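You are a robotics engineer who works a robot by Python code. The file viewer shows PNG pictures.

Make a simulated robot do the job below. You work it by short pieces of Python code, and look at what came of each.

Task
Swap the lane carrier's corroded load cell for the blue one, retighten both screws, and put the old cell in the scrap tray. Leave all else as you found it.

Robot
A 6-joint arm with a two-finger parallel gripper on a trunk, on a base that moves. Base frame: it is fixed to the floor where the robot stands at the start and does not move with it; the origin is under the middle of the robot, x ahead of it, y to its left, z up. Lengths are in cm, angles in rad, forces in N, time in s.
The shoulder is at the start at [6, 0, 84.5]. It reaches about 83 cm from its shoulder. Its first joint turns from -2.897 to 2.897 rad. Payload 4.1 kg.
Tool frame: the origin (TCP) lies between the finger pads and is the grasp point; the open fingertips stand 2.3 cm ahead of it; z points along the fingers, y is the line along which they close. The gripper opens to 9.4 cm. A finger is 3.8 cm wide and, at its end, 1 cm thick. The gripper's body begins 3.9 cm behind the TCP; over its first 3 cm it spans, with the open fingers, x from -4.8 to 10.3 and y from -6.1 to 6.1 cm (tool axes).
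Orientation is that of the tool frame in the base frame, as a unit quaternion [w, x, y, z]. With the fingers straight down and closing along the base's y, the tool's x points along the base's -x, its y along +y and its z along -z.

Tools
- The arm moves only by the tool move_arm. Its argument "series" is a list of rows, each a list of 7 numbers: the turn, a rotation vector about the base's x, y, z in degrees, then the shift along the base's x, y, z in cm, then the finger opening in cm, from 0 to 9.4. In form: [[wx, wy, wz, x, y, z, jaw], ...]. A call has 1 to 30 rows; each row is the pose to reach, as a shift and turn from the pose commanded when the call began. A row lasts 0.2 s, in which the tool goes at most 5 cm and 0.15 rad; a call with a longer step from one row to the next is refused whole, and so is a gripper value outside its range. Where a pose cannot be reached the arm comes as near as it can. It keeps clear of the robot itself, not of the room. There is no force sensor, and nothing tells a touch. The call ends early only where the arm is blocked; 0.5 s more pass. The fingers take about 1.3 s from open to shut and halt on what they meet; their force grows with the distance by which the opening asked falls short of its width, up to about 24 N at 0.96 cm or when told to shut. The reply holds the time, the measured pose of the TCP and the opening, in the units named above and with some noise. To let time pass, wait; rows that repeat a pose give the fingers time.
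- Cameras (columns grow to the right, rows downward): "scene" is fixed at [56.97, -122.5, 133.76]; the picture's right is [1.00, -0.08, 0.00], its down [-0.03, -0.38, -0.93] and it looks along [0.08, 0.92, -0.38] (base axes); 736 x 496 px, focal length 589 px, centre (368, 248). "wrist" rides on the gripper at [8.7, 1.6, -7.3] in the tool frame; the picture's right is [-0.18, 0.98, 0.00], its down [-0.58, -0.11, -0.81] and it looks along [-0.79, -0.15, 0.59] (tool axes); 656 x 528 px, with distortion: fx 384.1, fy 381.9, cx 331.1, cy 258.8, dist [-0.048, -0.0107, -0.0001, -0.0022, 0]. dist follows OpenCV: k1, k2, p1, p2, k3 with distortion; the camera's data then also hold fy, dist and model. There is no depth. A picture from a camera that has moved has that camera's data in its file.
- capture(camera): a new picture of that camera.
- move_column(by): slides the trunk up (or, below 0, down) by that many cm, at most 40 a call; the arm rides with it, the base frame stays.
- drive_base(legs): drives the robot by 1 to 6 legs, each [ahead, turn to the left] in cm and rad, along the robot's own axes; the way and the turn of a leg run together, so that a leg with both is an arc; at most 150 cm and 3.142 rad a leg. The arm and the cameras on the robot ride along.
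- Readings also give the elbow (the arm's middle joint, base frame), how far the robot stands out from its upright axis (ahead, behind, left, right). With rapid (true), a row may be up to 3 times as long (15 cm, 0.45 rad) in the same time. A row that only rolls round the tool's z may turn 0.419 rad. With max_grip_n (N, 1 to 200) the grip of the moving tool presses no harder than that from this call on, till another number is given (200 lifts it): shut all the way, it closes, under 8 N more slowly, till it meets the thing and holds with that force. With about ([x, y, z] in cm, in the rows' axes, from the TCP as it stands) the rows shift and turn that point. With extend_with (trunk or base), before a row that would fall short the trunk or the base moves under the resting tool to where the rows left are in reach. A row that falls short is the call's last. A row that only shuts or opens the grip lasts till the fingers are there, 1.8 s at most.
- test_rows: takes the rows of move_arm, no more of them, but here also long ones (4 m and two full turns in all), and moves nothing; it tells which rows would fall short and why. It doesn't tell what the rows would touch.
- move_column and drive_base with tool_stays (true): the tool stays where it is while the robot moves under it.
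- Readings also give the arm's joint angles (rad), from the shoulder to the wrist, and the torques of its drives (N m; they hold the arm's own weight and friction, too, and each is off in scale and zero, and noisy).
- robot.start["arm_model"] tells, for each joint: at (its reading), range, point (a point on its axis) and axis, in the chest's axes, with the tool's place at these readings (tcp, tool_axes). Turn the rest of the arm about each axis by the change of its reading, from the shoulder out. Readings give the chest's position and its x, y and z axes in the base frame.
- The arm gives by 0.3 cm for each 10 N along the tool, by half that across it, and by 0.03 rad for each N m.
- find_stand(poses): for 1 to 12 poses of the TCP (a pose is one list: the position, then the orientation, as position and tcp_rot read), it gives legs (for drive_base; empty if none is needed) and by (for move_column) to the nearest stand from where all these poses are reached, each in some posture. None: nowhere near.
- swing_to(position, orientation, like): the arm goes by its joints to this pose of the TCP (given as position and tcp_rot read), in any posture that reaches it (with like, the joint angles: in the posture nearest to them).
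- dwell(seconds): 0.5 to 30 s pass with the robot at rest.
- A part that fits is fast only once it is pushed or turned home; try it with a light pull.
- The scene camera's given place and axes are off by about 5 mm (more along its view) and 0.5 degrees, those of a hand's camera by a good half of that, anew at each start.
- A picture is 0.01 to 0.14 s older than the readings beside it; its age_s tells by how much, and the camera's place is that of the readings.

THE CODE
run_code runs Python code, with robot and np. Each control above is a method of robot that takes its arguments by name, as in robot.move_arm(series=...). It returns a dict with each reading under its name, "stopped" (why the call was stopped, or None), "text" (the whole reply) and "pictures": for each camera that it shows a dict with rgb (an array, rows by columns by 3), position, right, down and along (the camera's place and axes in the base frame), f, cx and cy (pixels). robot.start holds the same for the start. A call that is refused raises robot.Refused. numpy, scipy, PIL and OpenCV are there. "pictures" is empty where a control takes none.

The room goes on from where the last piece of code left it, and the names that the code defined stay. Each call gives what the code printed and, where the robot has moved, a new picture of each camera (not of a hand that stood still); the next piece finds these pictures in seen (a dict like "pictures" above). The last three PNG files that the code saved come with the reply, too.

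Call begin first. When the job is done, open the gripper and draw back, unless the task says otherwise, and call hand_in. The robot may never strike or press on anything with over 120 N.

Request:
begin()

```text
The code runs in /workdir/runs/start0.
t: 0.0
position: [21.41, -37.66, 109.44]
tcp_rot: [-0.001, 0.0, 1.0, 0.001]
opening: 9.38
joint angles: [1.182, 0.183, 0.0, 1.114, 0.0, 1.843, -1.182]
joint torques: [0.0, -11.03, -0.24, -7.06, 0.02, 0.01, -0.01]
elbow: [9.49, -8.62, 114.43]
trunk travel left (down, up): [-27.5, 31.5]
robot x, y, heading: [0.23, 0.06, 0.004]
stands out: [26.3, 25.5, 26.8, 43.8]
chest position: [0.03, -0.04, 84.47]
chest axes: [[1.0, 0.0, 0.0], [0.0, 1.0, 0.0], [0.0, 0.0, 1.0]]
at 0 s; pictures: scene, wrist
```

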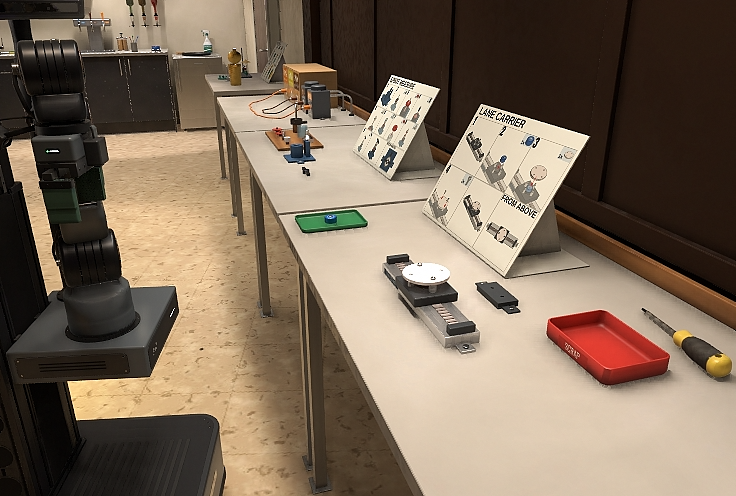

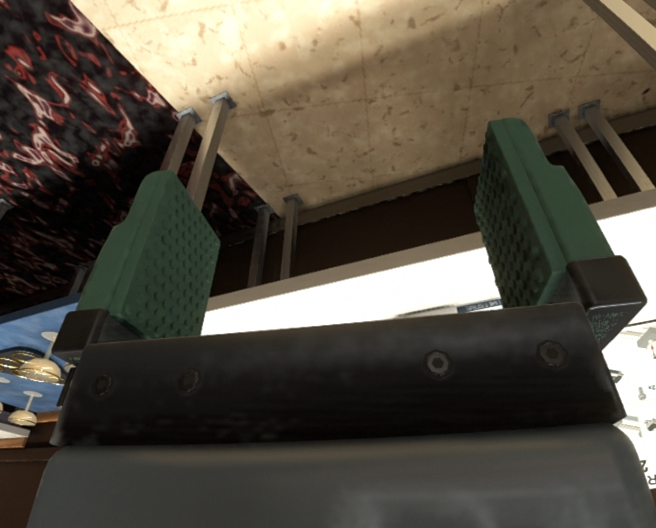

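```python
from PIL import Image
import cv2, json
s=robot.start
print(s.keys())
for k,v in s.items():
    if k not in('pictures','text'): print(k,v)
for k,p in s['pictures'].items():
    print(k,{a:b for a,b in p.items() if a!='rgb'})
def crop(rgb,box,scale,name):
    im=Image.fromarray(np.asarray(rgb).astype(np.uint8)).crop(box)
    im=im.resize((int(im.width*scale),int(im.height*scale)),Image.LANCZOS); im.save(name)
rgb=s['pictures']['scene']['rgb']
crop(rgb,(410,95,600,285),5,'a.png')
crop(rgb,(360,230,560,370),5,'b.png')
crop(rgb,(530,280,736,400),5,'c.png')
```

```text
dict_keys(['stopped', 'text', 't', 'position', 'tcp_rot', 'opening', 'joint angles', 'joint torques', 'elbow', 'trunk travel left (down, up)', 'robot x, y, heading', 'stands out', 'chest position', 'chest axes', 'pictures', 'arm_model'])
stopped None
t 0.0
position [21.41, -37.66, 109.44]
tcp_rot [-0.001, 0.0, 1.0, 0.001]
opening 9.38
joint angles [1.182, 0.183, 0.0, 1.114, 0.0, 1.843, -1.182]
joint torques [0.0, -11.03, -0.24, -7.06, 0.02, 0.01, -0.01]
elbow [9.49, -8.62, 114.43]
trunk travel left (down, up) [-27.5, 31.5]
robot x, y, heading [0.23, 0.06, 0.004]
stands out [26.3, 25.5, 26.8, 43.8]
chest position [0.03, -0.04, 84.47]
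chest axes [[1.0, 0.0, 0.0], [0.0, 1.0, 0.0], [0.0, 0.0, 1.0]]
arm_model {'at': [1.18141, 0.18378, 0.0, 1.11404, 0.0, 1.84377, -1.18141], 'range': [[-2.86234, 2.86234], [-1.46608, 2.05949], [0.0, 0.0], [0.03491, 2.56563], [-2.86234, 2.86234], [-2.00713, 2.00713], [-3.00197, 3.00197]], 'point': [[6.0, 0.0, -16.08], [6.0, 0.0, 0.01], [6.65, -1.58, 9.21], [9.52, -8.57, 30.04], [13.09, -17.27, 36.43], [21.46, -37.68, 42.6], [21.46, -37.68, 35.6]], 'axis': [[0.0, 0.0, -1.0], [0.9252, 0.3795, 0.0], [0.0, 0.0, 0.0], [0.9252, 0.3795, 0.0], [0.3655, -0.8909, 0.2695], [0.9252, 0.3795, -0.0001], [-0.0001, 0.0, -1.0]], 'slides': [False, False, False, False, False, False, False], 'tcp': [21.46, -37.68, 24.9], 'tool_axes': [[-1.0, 0.0, 0.0001], [0.0, 1.0, 0.0], [-0.0001, 0.0, -1.0]]}
scene {'position': array([  56.97, -122.5 ,  133.76]), 'right': array([ 0.9965, -0.0836,  0.    ]), 'down': array([-0.0316, -0.3759, -0.9261]), 'along': array([ 0.0775,  0.9229, -0.3772]), 'f': 589.4, 'cx': 368.0, 'cy': 248.0, 'age_s': 0.104}
wrist {'position': array([ 12.78, -36.08, 116.87]), 'right': array([1.855e-01, 9.826e-01, 5.000e-04]), 'down': array([ 0.5817, -0.1102,  0.8059]), 'along': array([ 0.792 , -0.1491, -0.592 ]), 'f': 384.1, 'cx': 331.1, 'cy': 258.8, 'fy': 381.9, 'dist': array([-0.048 , -0.0107, -0.0001, -0.0022,  0.    ]), 'model': 'radial', 'age_s': 0.023}
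at 0 s; pictures: a.png, b.png, c.png
```

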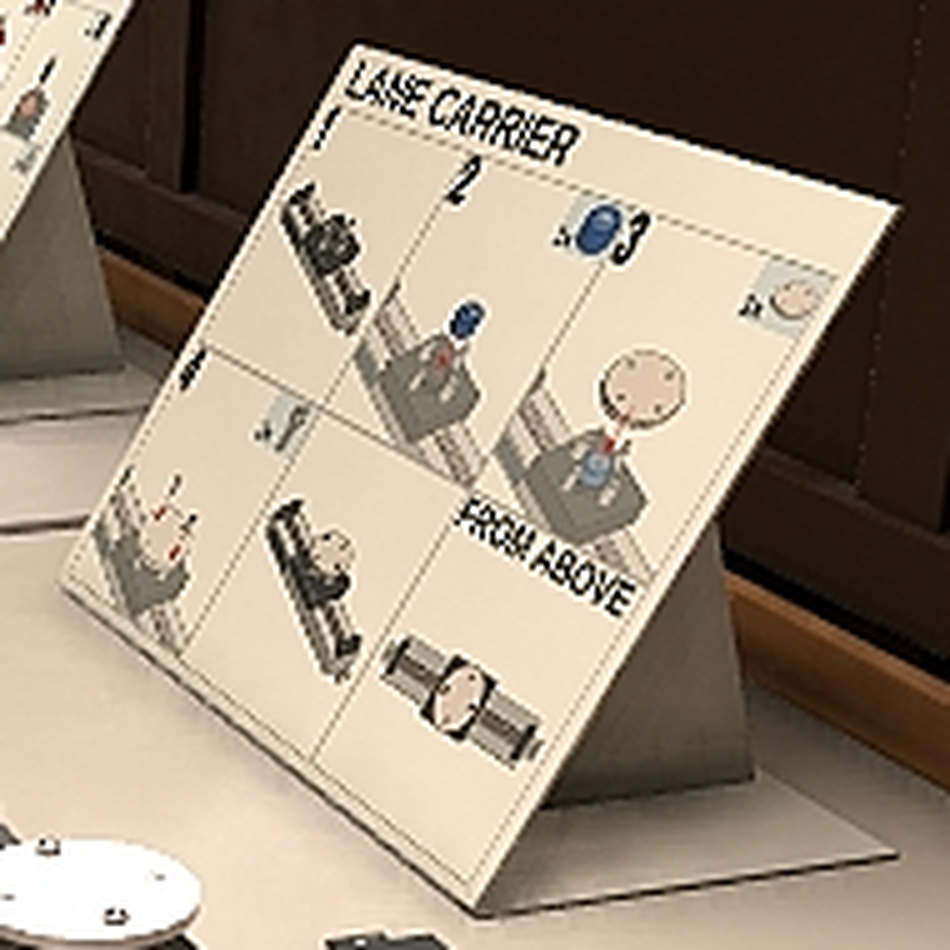

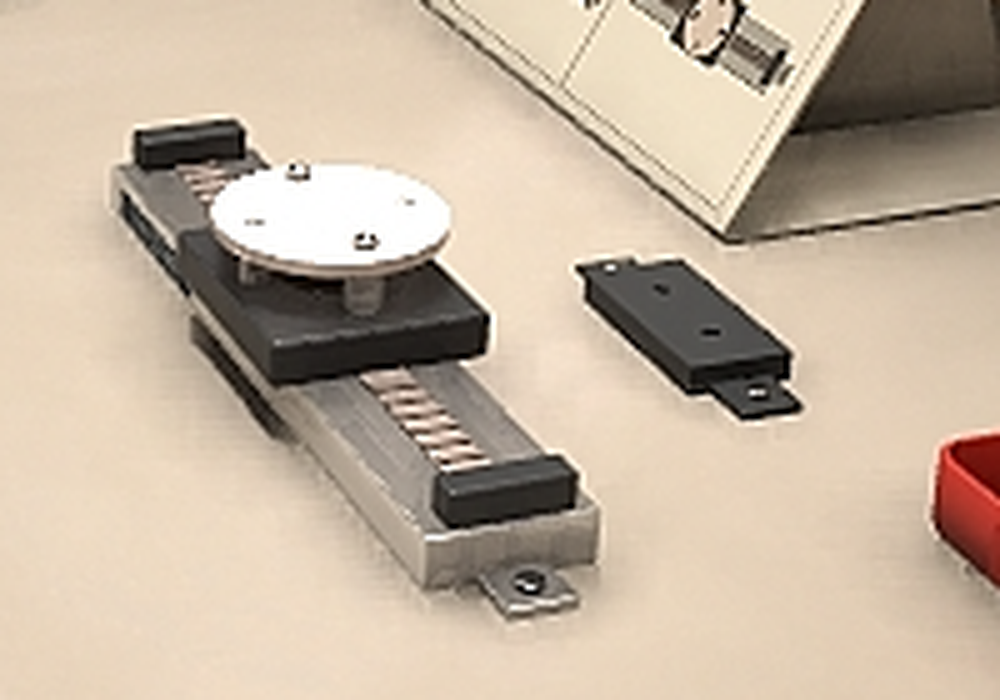

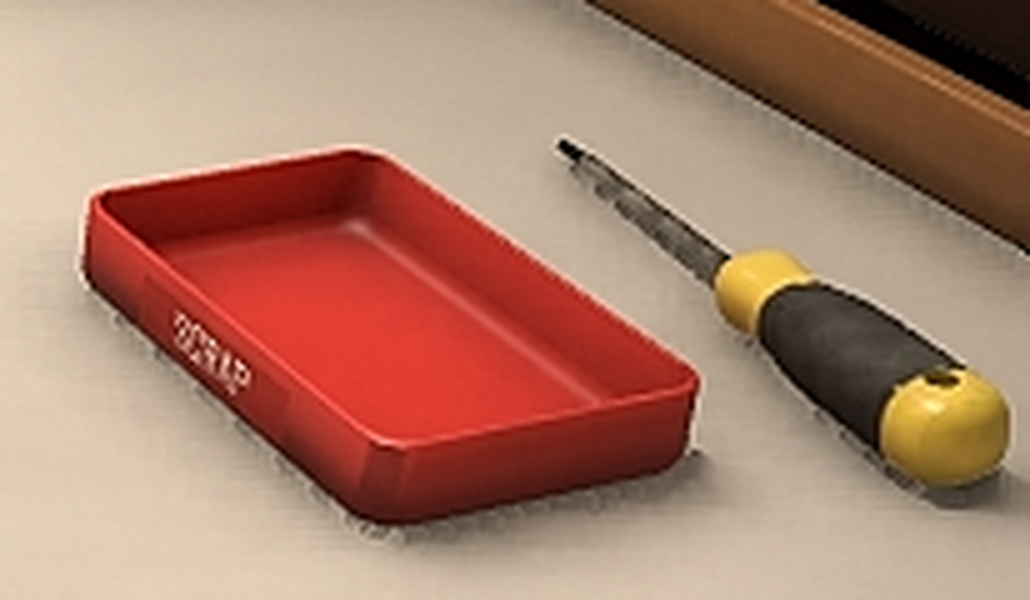

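```python
from scipy.spatial.transform import Rotation as Rot
def ray(p,u,v):
    if 'dist' in p:
        K=np.array([[p['f'],0,p['cx']],[0,p['fy'],p['cy']],[0,0,1]])
        x,y=cv2.undistortPoints(np.array([[[u,v]]],float),K,np.array(p['dist'],float))[0,0]
    else:
        x=(u-p['cx'])/p['f'];y=(v-p['cy'])/p['f']
    d=np.array(p['along'])+x*np.array(p['right'])+y*np.array(p['down'])
    return np.array(p['position'],float),d/np.linalg.norm(d)
def onz(p,u,v,z):
    o,d=ray(p,u,v);return o+d*(z-o[2])/d[2]
def proj(p,X):
    X=np.atleast_2d(np.array(X,float))-np.array(p['position'])
    c=np.stack([X@p['right'],X@p['down'],X@p['along']],1)
    if 'dist' in p:
        K=np.array([[p['f'],0,p['cx']],[0,p['fy'],p['cy']],[0,0,1]])
        return cv2.projectPoints(c,np.zeros(3),np.zeros(3),K,np.array(p['dist'],float))[0][:,0]
    return np.stack([p['cx']+p['f']*c[:,0]/c[:,2],p['cy']+p['f']*c[:,1]/c[:,2]],1)
def tri(obs):
    A=np.zeros((3,3));b=np.zeros(3);rs=[]
    for p,u,v in obs:
        o,d=ray(p,u,v);M=np.eye(3)-np.outer(d,d);A+=M;b+=M@o;rs.append((o,M))
    X=np.linalg.solve(A,b)
    return X,[float(np.linalg.norm(M@(X-o))) for o,M in rs]
S0=s['pictures']['scene']
np.set_printoptions(precision=3,suppress=True,linewidth=160)
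print(onz(S0,320,487,0),onz(S0,266,316,0))
for z in(75,80,85,90):
    print(z,'edge',onz(S0,279,215,z),onz(S0,424,495,z),'plate',onz(S0,426,273,z+5),'blue',onz(S0,331,219,z+1),'scrap',onz(S0,607,350,z),'sd',onz(S0,643,310,z+1),onz(S0,725,368,z+1.5))
crop(rgb,(0,0,736,496),2,'a.png')
```

```text
[54.044 15.623  0.   ] [ 29.724 124.546   0.   ]
75 edge [44.11  50.263 75.   ] [ 69.173 -64.344  75.   ] plate [79.459 -6.491 80.   ] blue [59.844 42.375 76.   ] scrap [109.022 -32.42   75.   ] sd [122.58  -19.744  76.   ] [125.251 -41.964  76.5  ]
80 edge [45.205 35.562 80.   ] [ 68.135 -69.293  80.   ] plate [ 77.367 -17.28   85.   ] blue [59.595 28.103 81.   ] scrap [104.593 -40.085  80.   ] sd [116.9   -28.639  81.   ] [119.289 -48.996  81.5  ]
85 edge [46.299 20.861 85.   ] [ 67.096 -74.242  85.   ] plate [ 75.275 -28.07   90.   ] blue [59.346 13.83  86.   ] scrap [100.163 -47.75   85.   ] sd [111.221 -37.534  86.   ] [113.327 -56.029  86.5  ]
90 edge [47.393  6.161 90.   ] [ 66.058 -79.19   90.   ] plate [ 73.184 -38.859  95.   ] blue [59.097 -0.442 91.   ] scrap [ 95.734 -55.415  90.   ] sd [105.541 -46.429  91.   ] [107.364 -63.061  91.5  ]
at 0 s; pictures: a.png
```

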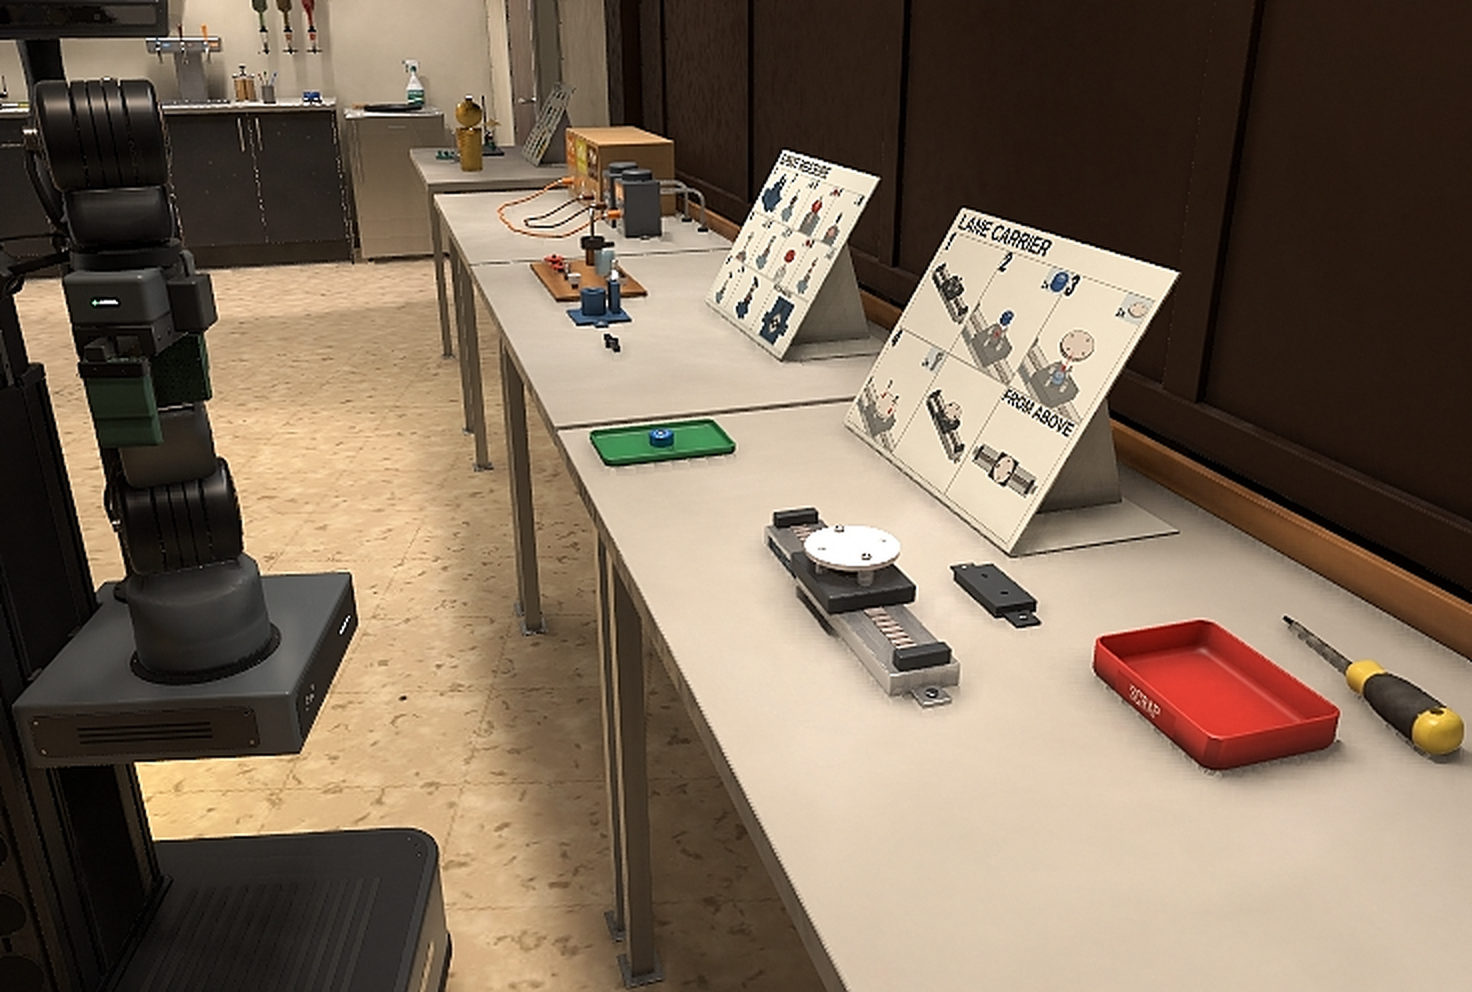

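```python
def q2R(q): return Rot.from_quat([q[1],q[2],q[3],q[0]])
def R2q(R):
    x,y,z,w=R.as_quat(); return [float(w),float(x),float(y),float(z)]
R0=q2R([0,0,1,0])
def Rd(yaw,pitch=0,roll=0):
    # yaw deg about z; pitch>0: fingers tilt forward (along heading)
    return Rot.from_euler('z',yaw,degrees=True)*Rot.from_euler('y',-pitch,degrees=True)*Rot.from_euler('x',roll,degrees=True)*R0
class St: pass
C=St(); C.p=np.array(s['position']);C.R=q2R(s['tcp_rot']);C.jaw=9.4;C.last=s
def brief(r):
    print('t',r['t'],'pos',r['position'],'q',r['tcp_rot'],'open',r['opening'],'stop',r['stopped'])
    print('   J',r['joint angles'],'T',r['joint torques'],'base',r['robot x, y, heading'],'chest',r['chest position'])
def sync(r):
    C.p=np.array(r['position'],float);C.R=q2R(r['tcp_rot']);C.last=r
def swing(p,R,like=None):
    kw={} if like is None else {'like':list(map(float,like))}
    r=robot.swing_to(position=[float(x) for x in p],orientation=R2q(R),**kw)
    C.last=r
    if r['stopped']: sync(r)
    else: C.p=np.array(p,float);C.R=R
    brief(r);return r
def cap(c='wrist'):
    r=robot.capture(camera=c); p=r['pictures'][c]; p['read']={k:v for k,v in r.items() if k not in('pictures','text')}; return p
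r=robot.move_column(by=15);sync(r);brief(r);print(r['text'])
r=swing([52,-18,115],Rd(-15),like=[0.3,0.5,0,1.2,0,1.4,0])
print(r['text'])
```

```text
t 2.4 pos [21.36, -37.63, 124.49] q [-0.001, 0.0, 1.0, 0.001] open 9.38 stop None
   J [1.182, 0.185, 0.0, 1.112, 0.0, 1.845, -1.182] T [-0.15, -10.91, -0.09, -6.94, 0.0, 0.1, 0.05] base [0.23, 0.06, 0.004] chest [0.04, -0.06, 99.44]
t: 2.4
position: [21.36, -37.63, 124.49]
tcp_rot: [-0.001, 0.0, 1.0, 0.001]
opening: 9.38
joint angles: [1.182, 0.185, 0.0, 1.112, 0.0, 1.845, -1.182]
joint torques: [-0.15, -10.91, -0.09, -6.94, 0.0, 0.1, 0.05]
elbow: [9.46, -8.39, 129.64]
trunk travel left (down, up): [-42.5, 16.5]
robot x, y, heading: [0.23, 0.06, 0.004]
stands out: [26.3, 25.5, 26.8, 43.8]
chest position: [0.04, -0.06, 99.44]
chest axes: [[1.0, 0.0, 0.0], [0.0, 1.0, 0.0], [0.0, 0.0, 1.0]]
t 4.5 pos [51.93, -17.94, 114.99] q [-0.003, 0.131, 0.991, -0.002] open 9.38 stop None
   J [0.37, 0.424, 0.0, 1.068, -0.005, 1.653, -0.11] T [0.39, -15.12, -0.07, -6.8, 0.12, -0.04, -0.03] base [0.23, 0.06, 0.004] chest [0.04, -0.07, 99.45]
t: 4.5
position: [51.93, -17.94, 114.99]
tcp_rot: [-0.003, 0.131, 0.991, -0.002]
opening: 9.38
joint angles: [0.37, 0.424, 0.0, 1.068, -0.005, 1.653, -0.11]
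joint torques: [0.39, -15.12, -0.07, -6.8, 0.12, -0.04, -0.03]
elbow: [20.89, -5.6, 126.23]
trunk travel left (down, up): [-42.5, 16.5]
robot x, y, heading: [0.23, 0.06, 0.004]
stands out: [57.1, 25.5, 26.8, 26.8]
chest position: [0.04, -0.07, 99.45]
chest axes: [[1.0, 0.0, -0.0001], [0.0, 1.0, 0.0001], [0.0001, -0.0001, 1.0]]
at 4 s; pictures: scene, wrist
```

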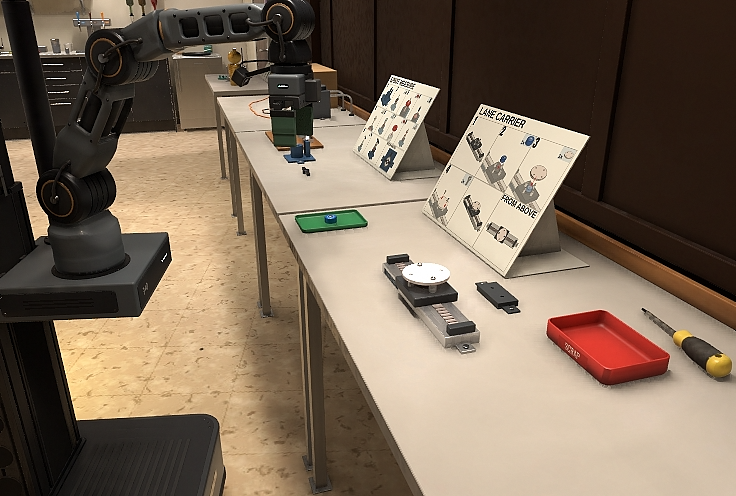

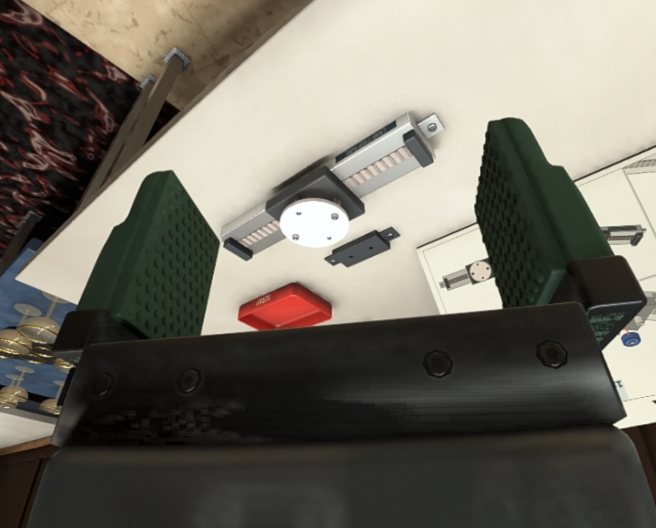

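```python
W1=seen['wrist'];S1=seen['scene']
crop(W1['rgb'],(210,100,460,340),4,'a.png')
print('screwA(near scene cam)',tri([(W1,295,236),(S0,433.3,278)]))
print('screwB',tri([(W1,335,216),(S0,419.6,264)]))
print('card corner',tri([(W1,417,247),(S0,505,277)]))
print('tab screw',tri([(W1,331,260),(S0,511.5,308.6)]))
print('tab screw2',tri([(W1,393,234),(S0,482,283.5)]))
for uv in[(313,0),(150,148),(17,283)]:print(onz(W1,*uv,85))
```

```text
screwA(near scene cam) (array([ 75.29 , -34.227,  91.819]), [0.09058085615294267, 0.09058085615295776])
screwB (array([ 74.019, -28.171,  91.816]), [0.035096384424234114, 0.035096384424219466])
card corner (array([ 91.692, -22.438,  85.877]), [0.09594493167689147, 0.09594493167690163])
tab screw (array([ 88.731, -35.723,  86.215]), [0.11180894167791194, 0.11180894167791647])
tab screw2 (array([ 86.694, -24.774,  85.982]), [0.10216445869471541, 0.1021644586947283])
[ 54.819 -21.241  85.   ]
[ 60.376 -46.071  85.   ]
[ 71.606 -92.992  85.   ]
at 4 s; pictures: a.png
```

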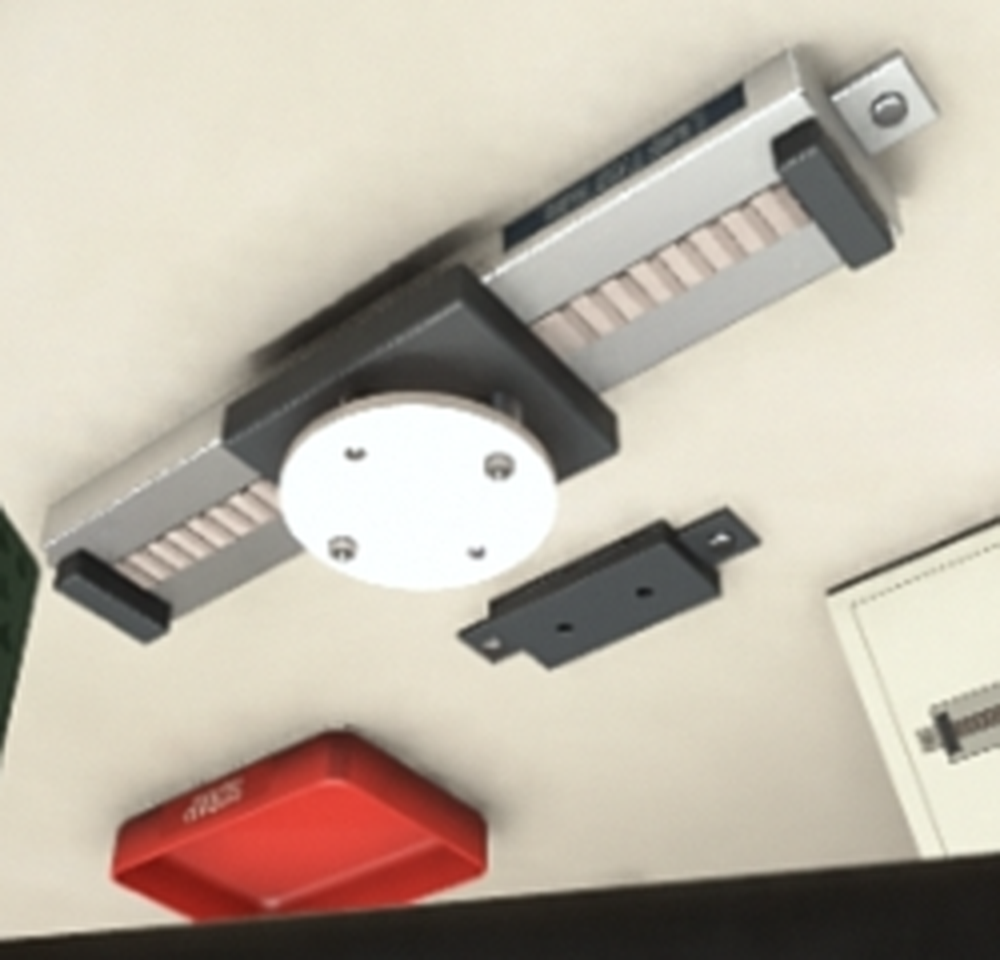

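```python
TH=np.radians(12.8)
nV=np.array([np.cos(TH),np.sin(TH),0]);tV=np.array([-np.sin(TH),np.cos(TH),0])
def T(n,t,z): return n*nV+t*tV+np.array([0,0,z])
def toT(p): return np.array([np.dot(p,nV),np.dot(p,tV),p[2]])
r=swing([38,0,120],Rd(0),like=[0,0.2,0,1.2,0,1.7,0])
def drive_to(n,t,head=TH):
    x,y,h=C.last['robot x, y, heading'];g=T(n,t,0)
    d=g[:2]-[x,y];a=np.arctan2(d[1],d[0]);L=np.linalg.norm(d)
    w=lambda a:(a+np.pi)%(2*np.pi)-np.pi
    if abs(w(a-h))>np.pi/2+0.2: a=w(a+np.pi);L=-L
    legs=[[0,float(w(a-h))],[float(L),0],[0,float(w(head-a))]]
    print(legs)
    r=robot.drive_base(legs=legs);sync(r);brief(r);return r
r=drive_to(17,-47)
print(r['text'])
```

```text
t 6.2 pos [37.85, -0.0, 119.94] q [0.0, 0.001, 1.0, -0.002] open 9.38 stop None
   J [-0.002, -0.154, 0.0, 1.627, -0.003, 1.67, 0.003] T [0.47, -6.25, -0.27, -7.51, 0.1, 0.09, -0.03] base [0.23, 0.06, 0.004] chest [0.03, -0.06, 99.45]
[[0, -1.0088606544499594], [49.90680150995391, 0], [0, 1.2282627987052344]]
t 14.8 pos [63.17, -33.29, 120.04] q [-0.001, -0.105, 0.994, -0.002] open 9.38 stop None
   J [-0.002, -0.15, 0.0, 1.623, -0.003, 1.67, 0.003] T [0.05, -6.53, -0.26, -7.24, 0.03, 0.0, 0.03] base [26.04, -41.55, 0.21] chest [26.07, -41.44, 99.36]
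t: 14.8
position: [63.17, -33.29, 120.04]
tcp_rot: [-0.001, -0.105, 0.994, -0.002]
opening: 9.38
joint angles: [-0.002, -0.15, 0.0, 1.623, -0.003, 1.67, 0.003]
joint torques: [0.05, -6.53, -0.26, -7.24, 0.03, 0.0, 0.03]
elbow: [30.94, -40.08, 130.96]
trunk travel left (down, up): [-42.4, 16.6]
robot x, y, heading: [26.04, -41.55, 0.21]
stands out: [42.9, 25.6, 26.8, 26.8]
chest position: [26.07, -41.44, 99.36]
chest axes: [[0.9773, 0.212, -0.0001], [-0.212, 0.9773, 0.0], [0.0001, 0.0, 1.0]]
at 15 s; pictures: scene, wrist
```

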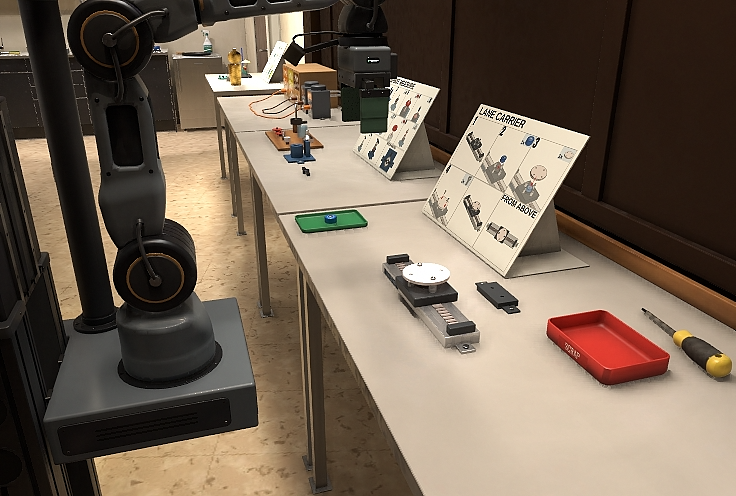

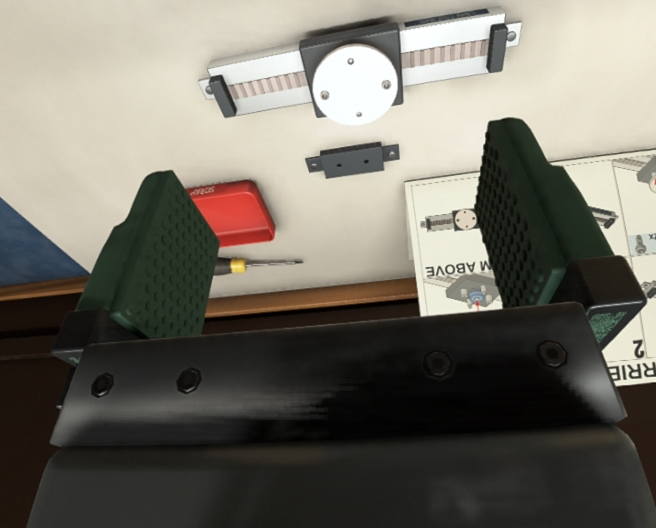

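```python
def rows_for(poses):
    # poses: list of (p,R,jaw) absolute -> rows relative to commanded
    return [[*map(float,(R*C.R.inv()).as_rotvec(degrees=True)),*map(float,np.array(p)-C.p),float(j)] for p,R,j in poses]
def run(poses,quiet=False,**kw):
    r=None
    for i in range(0,len(poses),30):
        ch=poses[i:i+30]
        r=robot.move_arm(series=rows_for(ch),**kw)
        C.last=r;C.jaw=ch[-1][2]
        if r['stopped']:
            print('STOPPED',r['text']);sync(r);return r
        C.p=np.array(ch[-1][0],float);C.R=ch[-1][1]
    if not quiet: brief(r)
    return r
def interp(p0,Ra,p1,Rb,j,step=3.0,rstep=0.12):
    p0=np.array(p0,float);p1=np.array(p1,float)
    rv=(Rb*Ra.inv()).as_rotvec()
    n=max(1,int(np.ceil(max(np.linalg.norm(p1-p0)/step,np.linalg.norm(rv)/rstep))))
    return [(p0+(p1-p0)*k/n,Rot.from_rotvec(rv*k/n)*Ra,j) for k in range(1,n+1)]
def move(p=None,R=None,jaw=None,step=3.0,rstep=0.12,quiet=False,**kw):
    p=C.p if p is None else p;R=C.R if R is None else R;j=C.jaw if jaw is None else jaw
    return run(interp(C.p,C.R,p,R,j,step,rstep),quiet=quiet,**kw)
CAMP=np.array([8.7,1.6,-7.3])
YD=12.8
def tcp_for_cam(c,R): return np.array(c)-R.apply(CAMP)
R=Rd(YD+10,20)
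r=move(tcp_for_cam(T(58,-29,120),R),R)
Wc=cap()
Image.fromarray(Wc['rgb']).rotate(180).resize((1312,1056),Image.LANCZOS).save('a.png')
```

```text
t 16.9 pos [73.5, -12.59, 116.04] q [0.171, -0.195, 0.965, 0.034] open 9.38 stop None
   J [-0.396, 0.218, 0.0, 1.356, -0.08, 1.225, 0.227] T [0.04, -12.83, -0.27, -7.51, 0.0, -0.37, 0.04] base [26.04, -41.55, 0.21] chest [26.06, -41.44, 99.36]
at 17 s; pictures: scene, wrist, a.png
```

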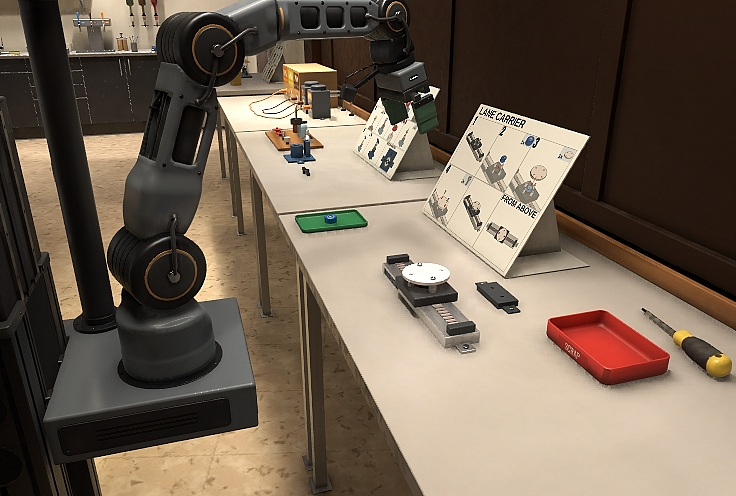

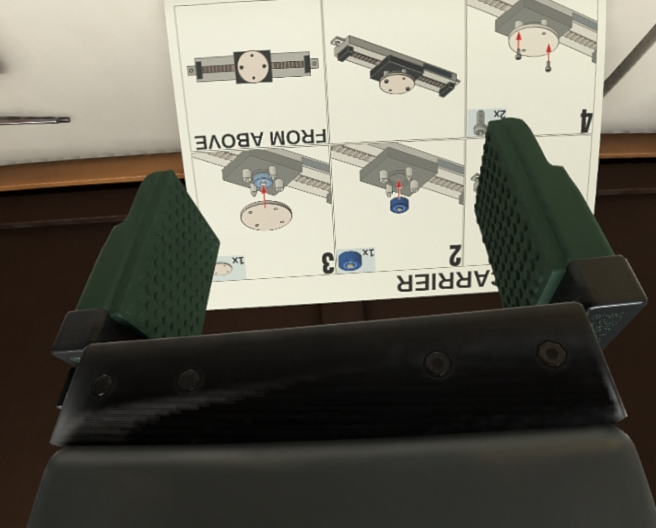

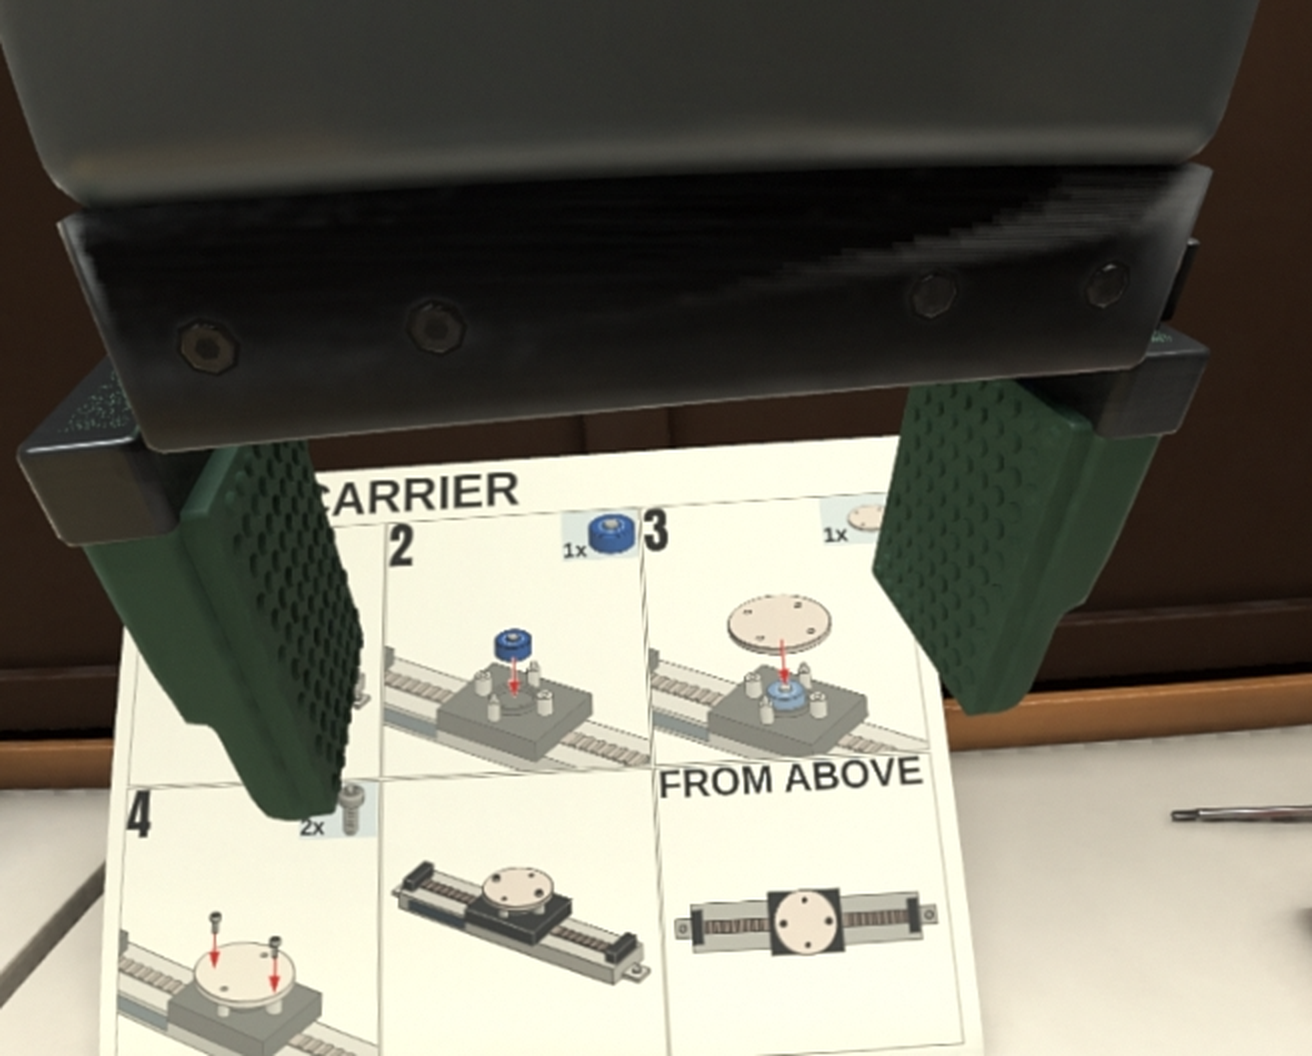

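```python
def crop180(p,box,scale,name):
    im=Image.fromarray(np.asarray(p['rgb']).astype(np.uint8)).crop(box).rotate(180)
    im.resize((int(im.width*scale),int(im.height*scale)),Image.LANCZOS).save(name)
R=Rd(YD+10,8)
r=move(tcp_for_cam(T(70,-29,113),R),R)
Wc2=cap()
crop180(Wc2,(150,0,560,320),3,'a.png')
R=Rd(YD,0)
r=move(T(62,-45,110),R)
r=move(T(62,-46.5,98),R)
Wp1=cap()
crop(Wp1['rgb'],(180,30,500,320),3.5,'b.png')
```

```text
t 18.3 pos [84.28, -10.62, 107.05] q [0.07, -0.198, 0.978, 0.015] open 9.38 stop None
   J [-0.302, 0.761, 0.0, 0.766, -0.014, 1.471, 0.119] T [-0.31, -18.57, -0.06, -7.03, -0.09, -0.2, 0.08] base [26.04, -41.55, 0.21] chest [26.02, -41.44, 99.36]
t 20.5 pos [70.54, -30.33, 109.69] q [0.001, -0.112, 0.994, 0.0] open 9.38 stop None
   J [-0.035, 0.079, 0.0, 1.681, 0.0, 1.381, 0.026] T [-0.38, -10.26, 0.03, -7.35, -0.05, 0.01, 0.05] base [26.04, -41.55, 0.21] chest [26.09, -41.42, 99.36]
t 21.8 pos [70.81, -31.78, 97.99] q [0.0, -0.112, 0.994, 0.0] open 9.38 stop None
   J [-0.002, 0.173, 0.0, 1.925, 0.0, 1.044, -0.007] T [-0.42, -11.06, -0.2, -6.89, -0.05, -0.03, 0.07] base [26.04, -41.55, 0.21] chest [26.07, -41.43, 99.36]
at 22 s; pictures: scene, wrist, a.png, b.png
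```

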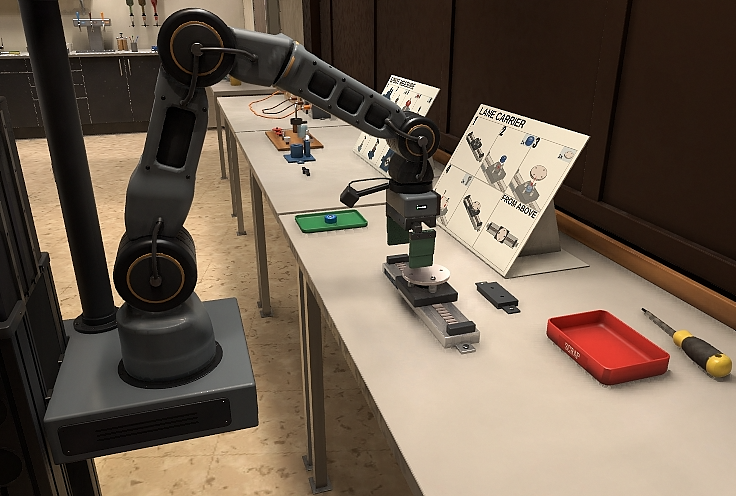

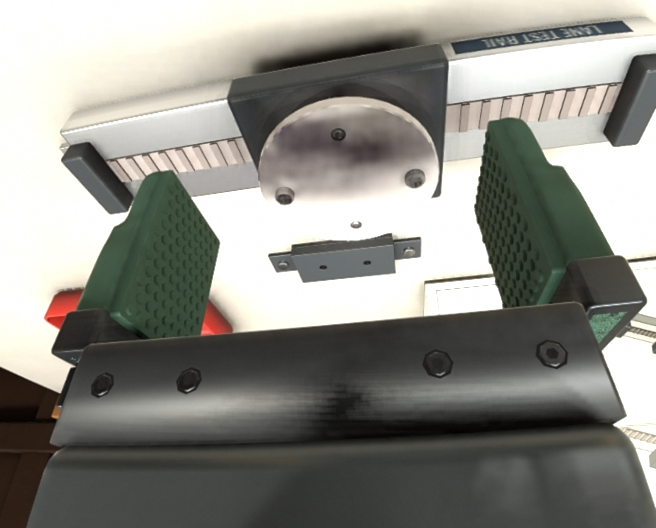

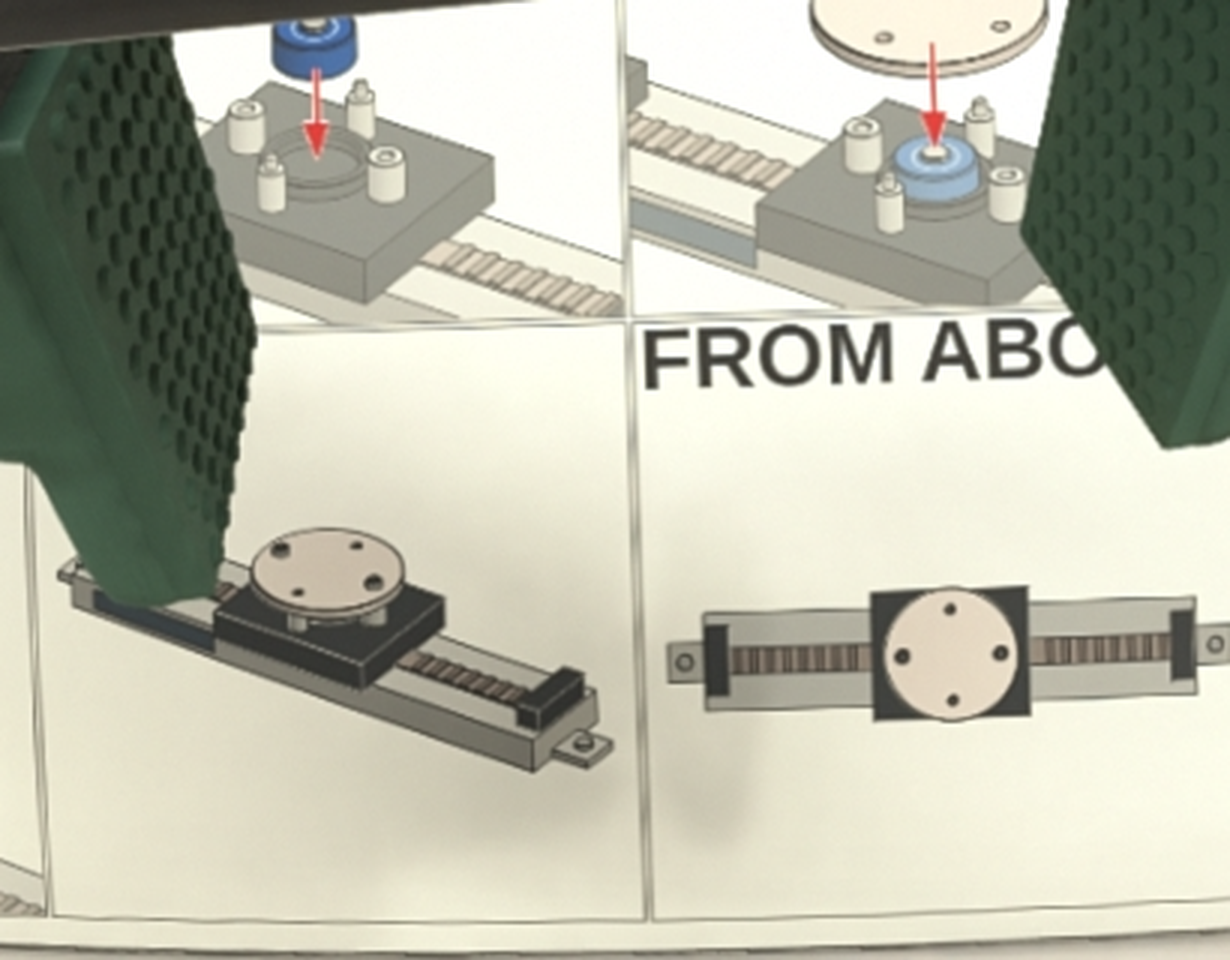

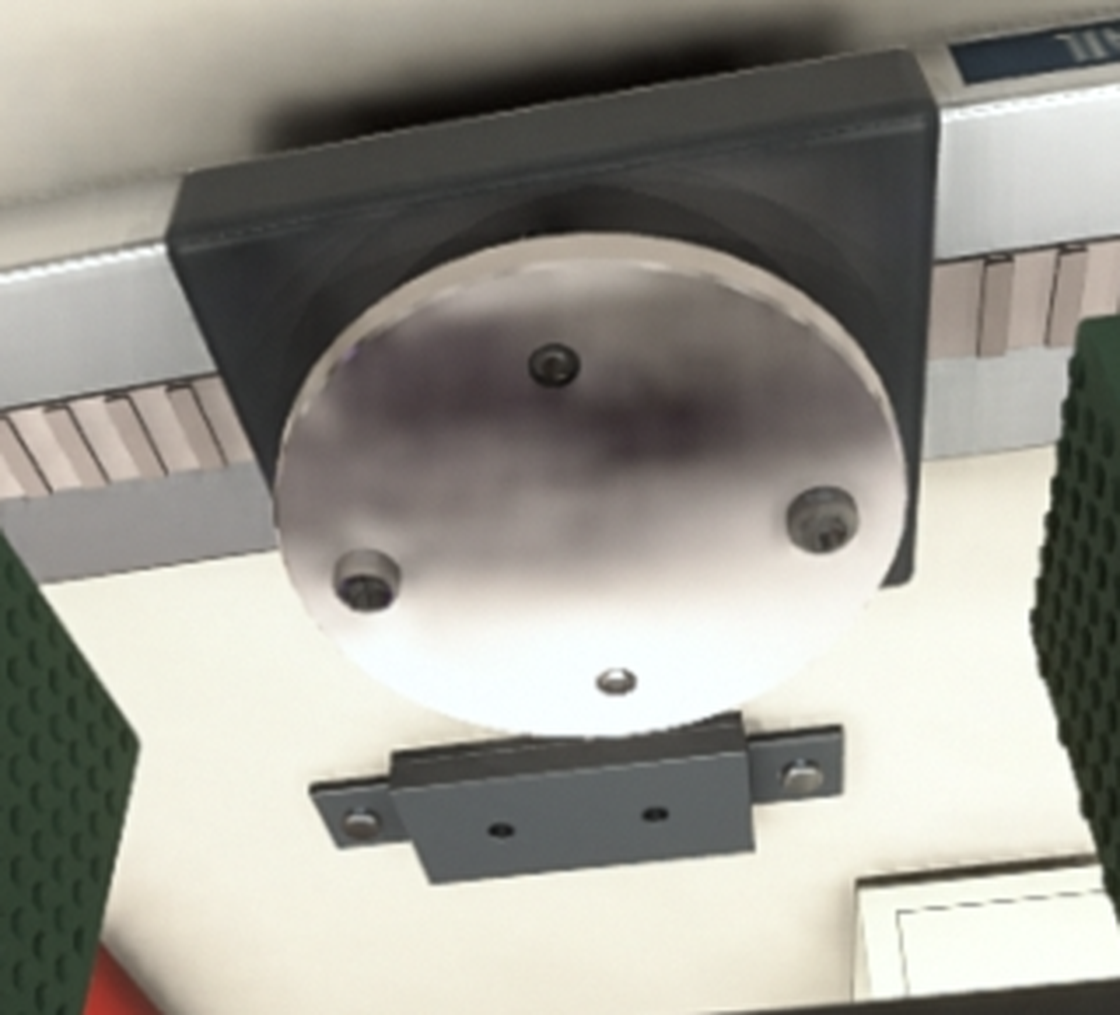

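```python
R=Rd(YD,-10)
r=move(T(66,-46.5,96),R)
Wp2=cap()
for z in (91.8,):
    print(proj(Wp2,[[75.29,-34.227,z],[74.02,-28.17,z]]))
crop(Wp2['rgb'],(200,30,500,260),4,'a.png')
r=move(T(66,-50,108),Rd(YD,0))
R=Rd(YD-10,5)
r=move(T(82,-68,104),R)
Ws1=cap()
crop(Ws1['rgb'],(150,100,500,320),3.5,'b.png')
```

```text
t 22.6 pos [74.68, -30.6, 96.04] q [-0.086, -0.11, 0.99, -0.012] open 9.38 stop None
   J [-0.007, 0.41, 0.0, 1.665, -0.003, 1.239, 0.0] T [0.43, -14.28, -0.17, -6.33, 0.1, 0.13, 0.0] base [26.04, -41.55, 0.21] chest [26.03, -41.43, 99.36]
[[240.518 175.777]
 [401.843 154.827]]
t 24.1 pos [75.53, -34.2, 107.96] q [-0.001, -0.112, 0.994, -0.001] open 9.38 stop None
   J [0.077, 0.222, 0.0, 1.555, -0.002, 1.368, -0.086] T [-0.24, -12.22, -0.17, -7.52, -0.1, 0.12, 0.07] base [26.04, -41.55, 0.21] chest [26.08, -41.43, 99.36]
t 26.5 pos [94.28, -47.72, 103.95] q [0.042, -0.03, 0.999, 0.001] open 9.38 stop None
   J [0.34, 1.126, 0.0, 0.19, 0.016, 1.745, -0.182] T [-0.23, -21.13, -0.09, -6.53, -0.03, -0.16, 0.01] base [26.04, -41.55, 0.21] chest [26.05, -41.43, 99.35]
at 26 s; pictures: scene, wrist, a.png, b.png
```

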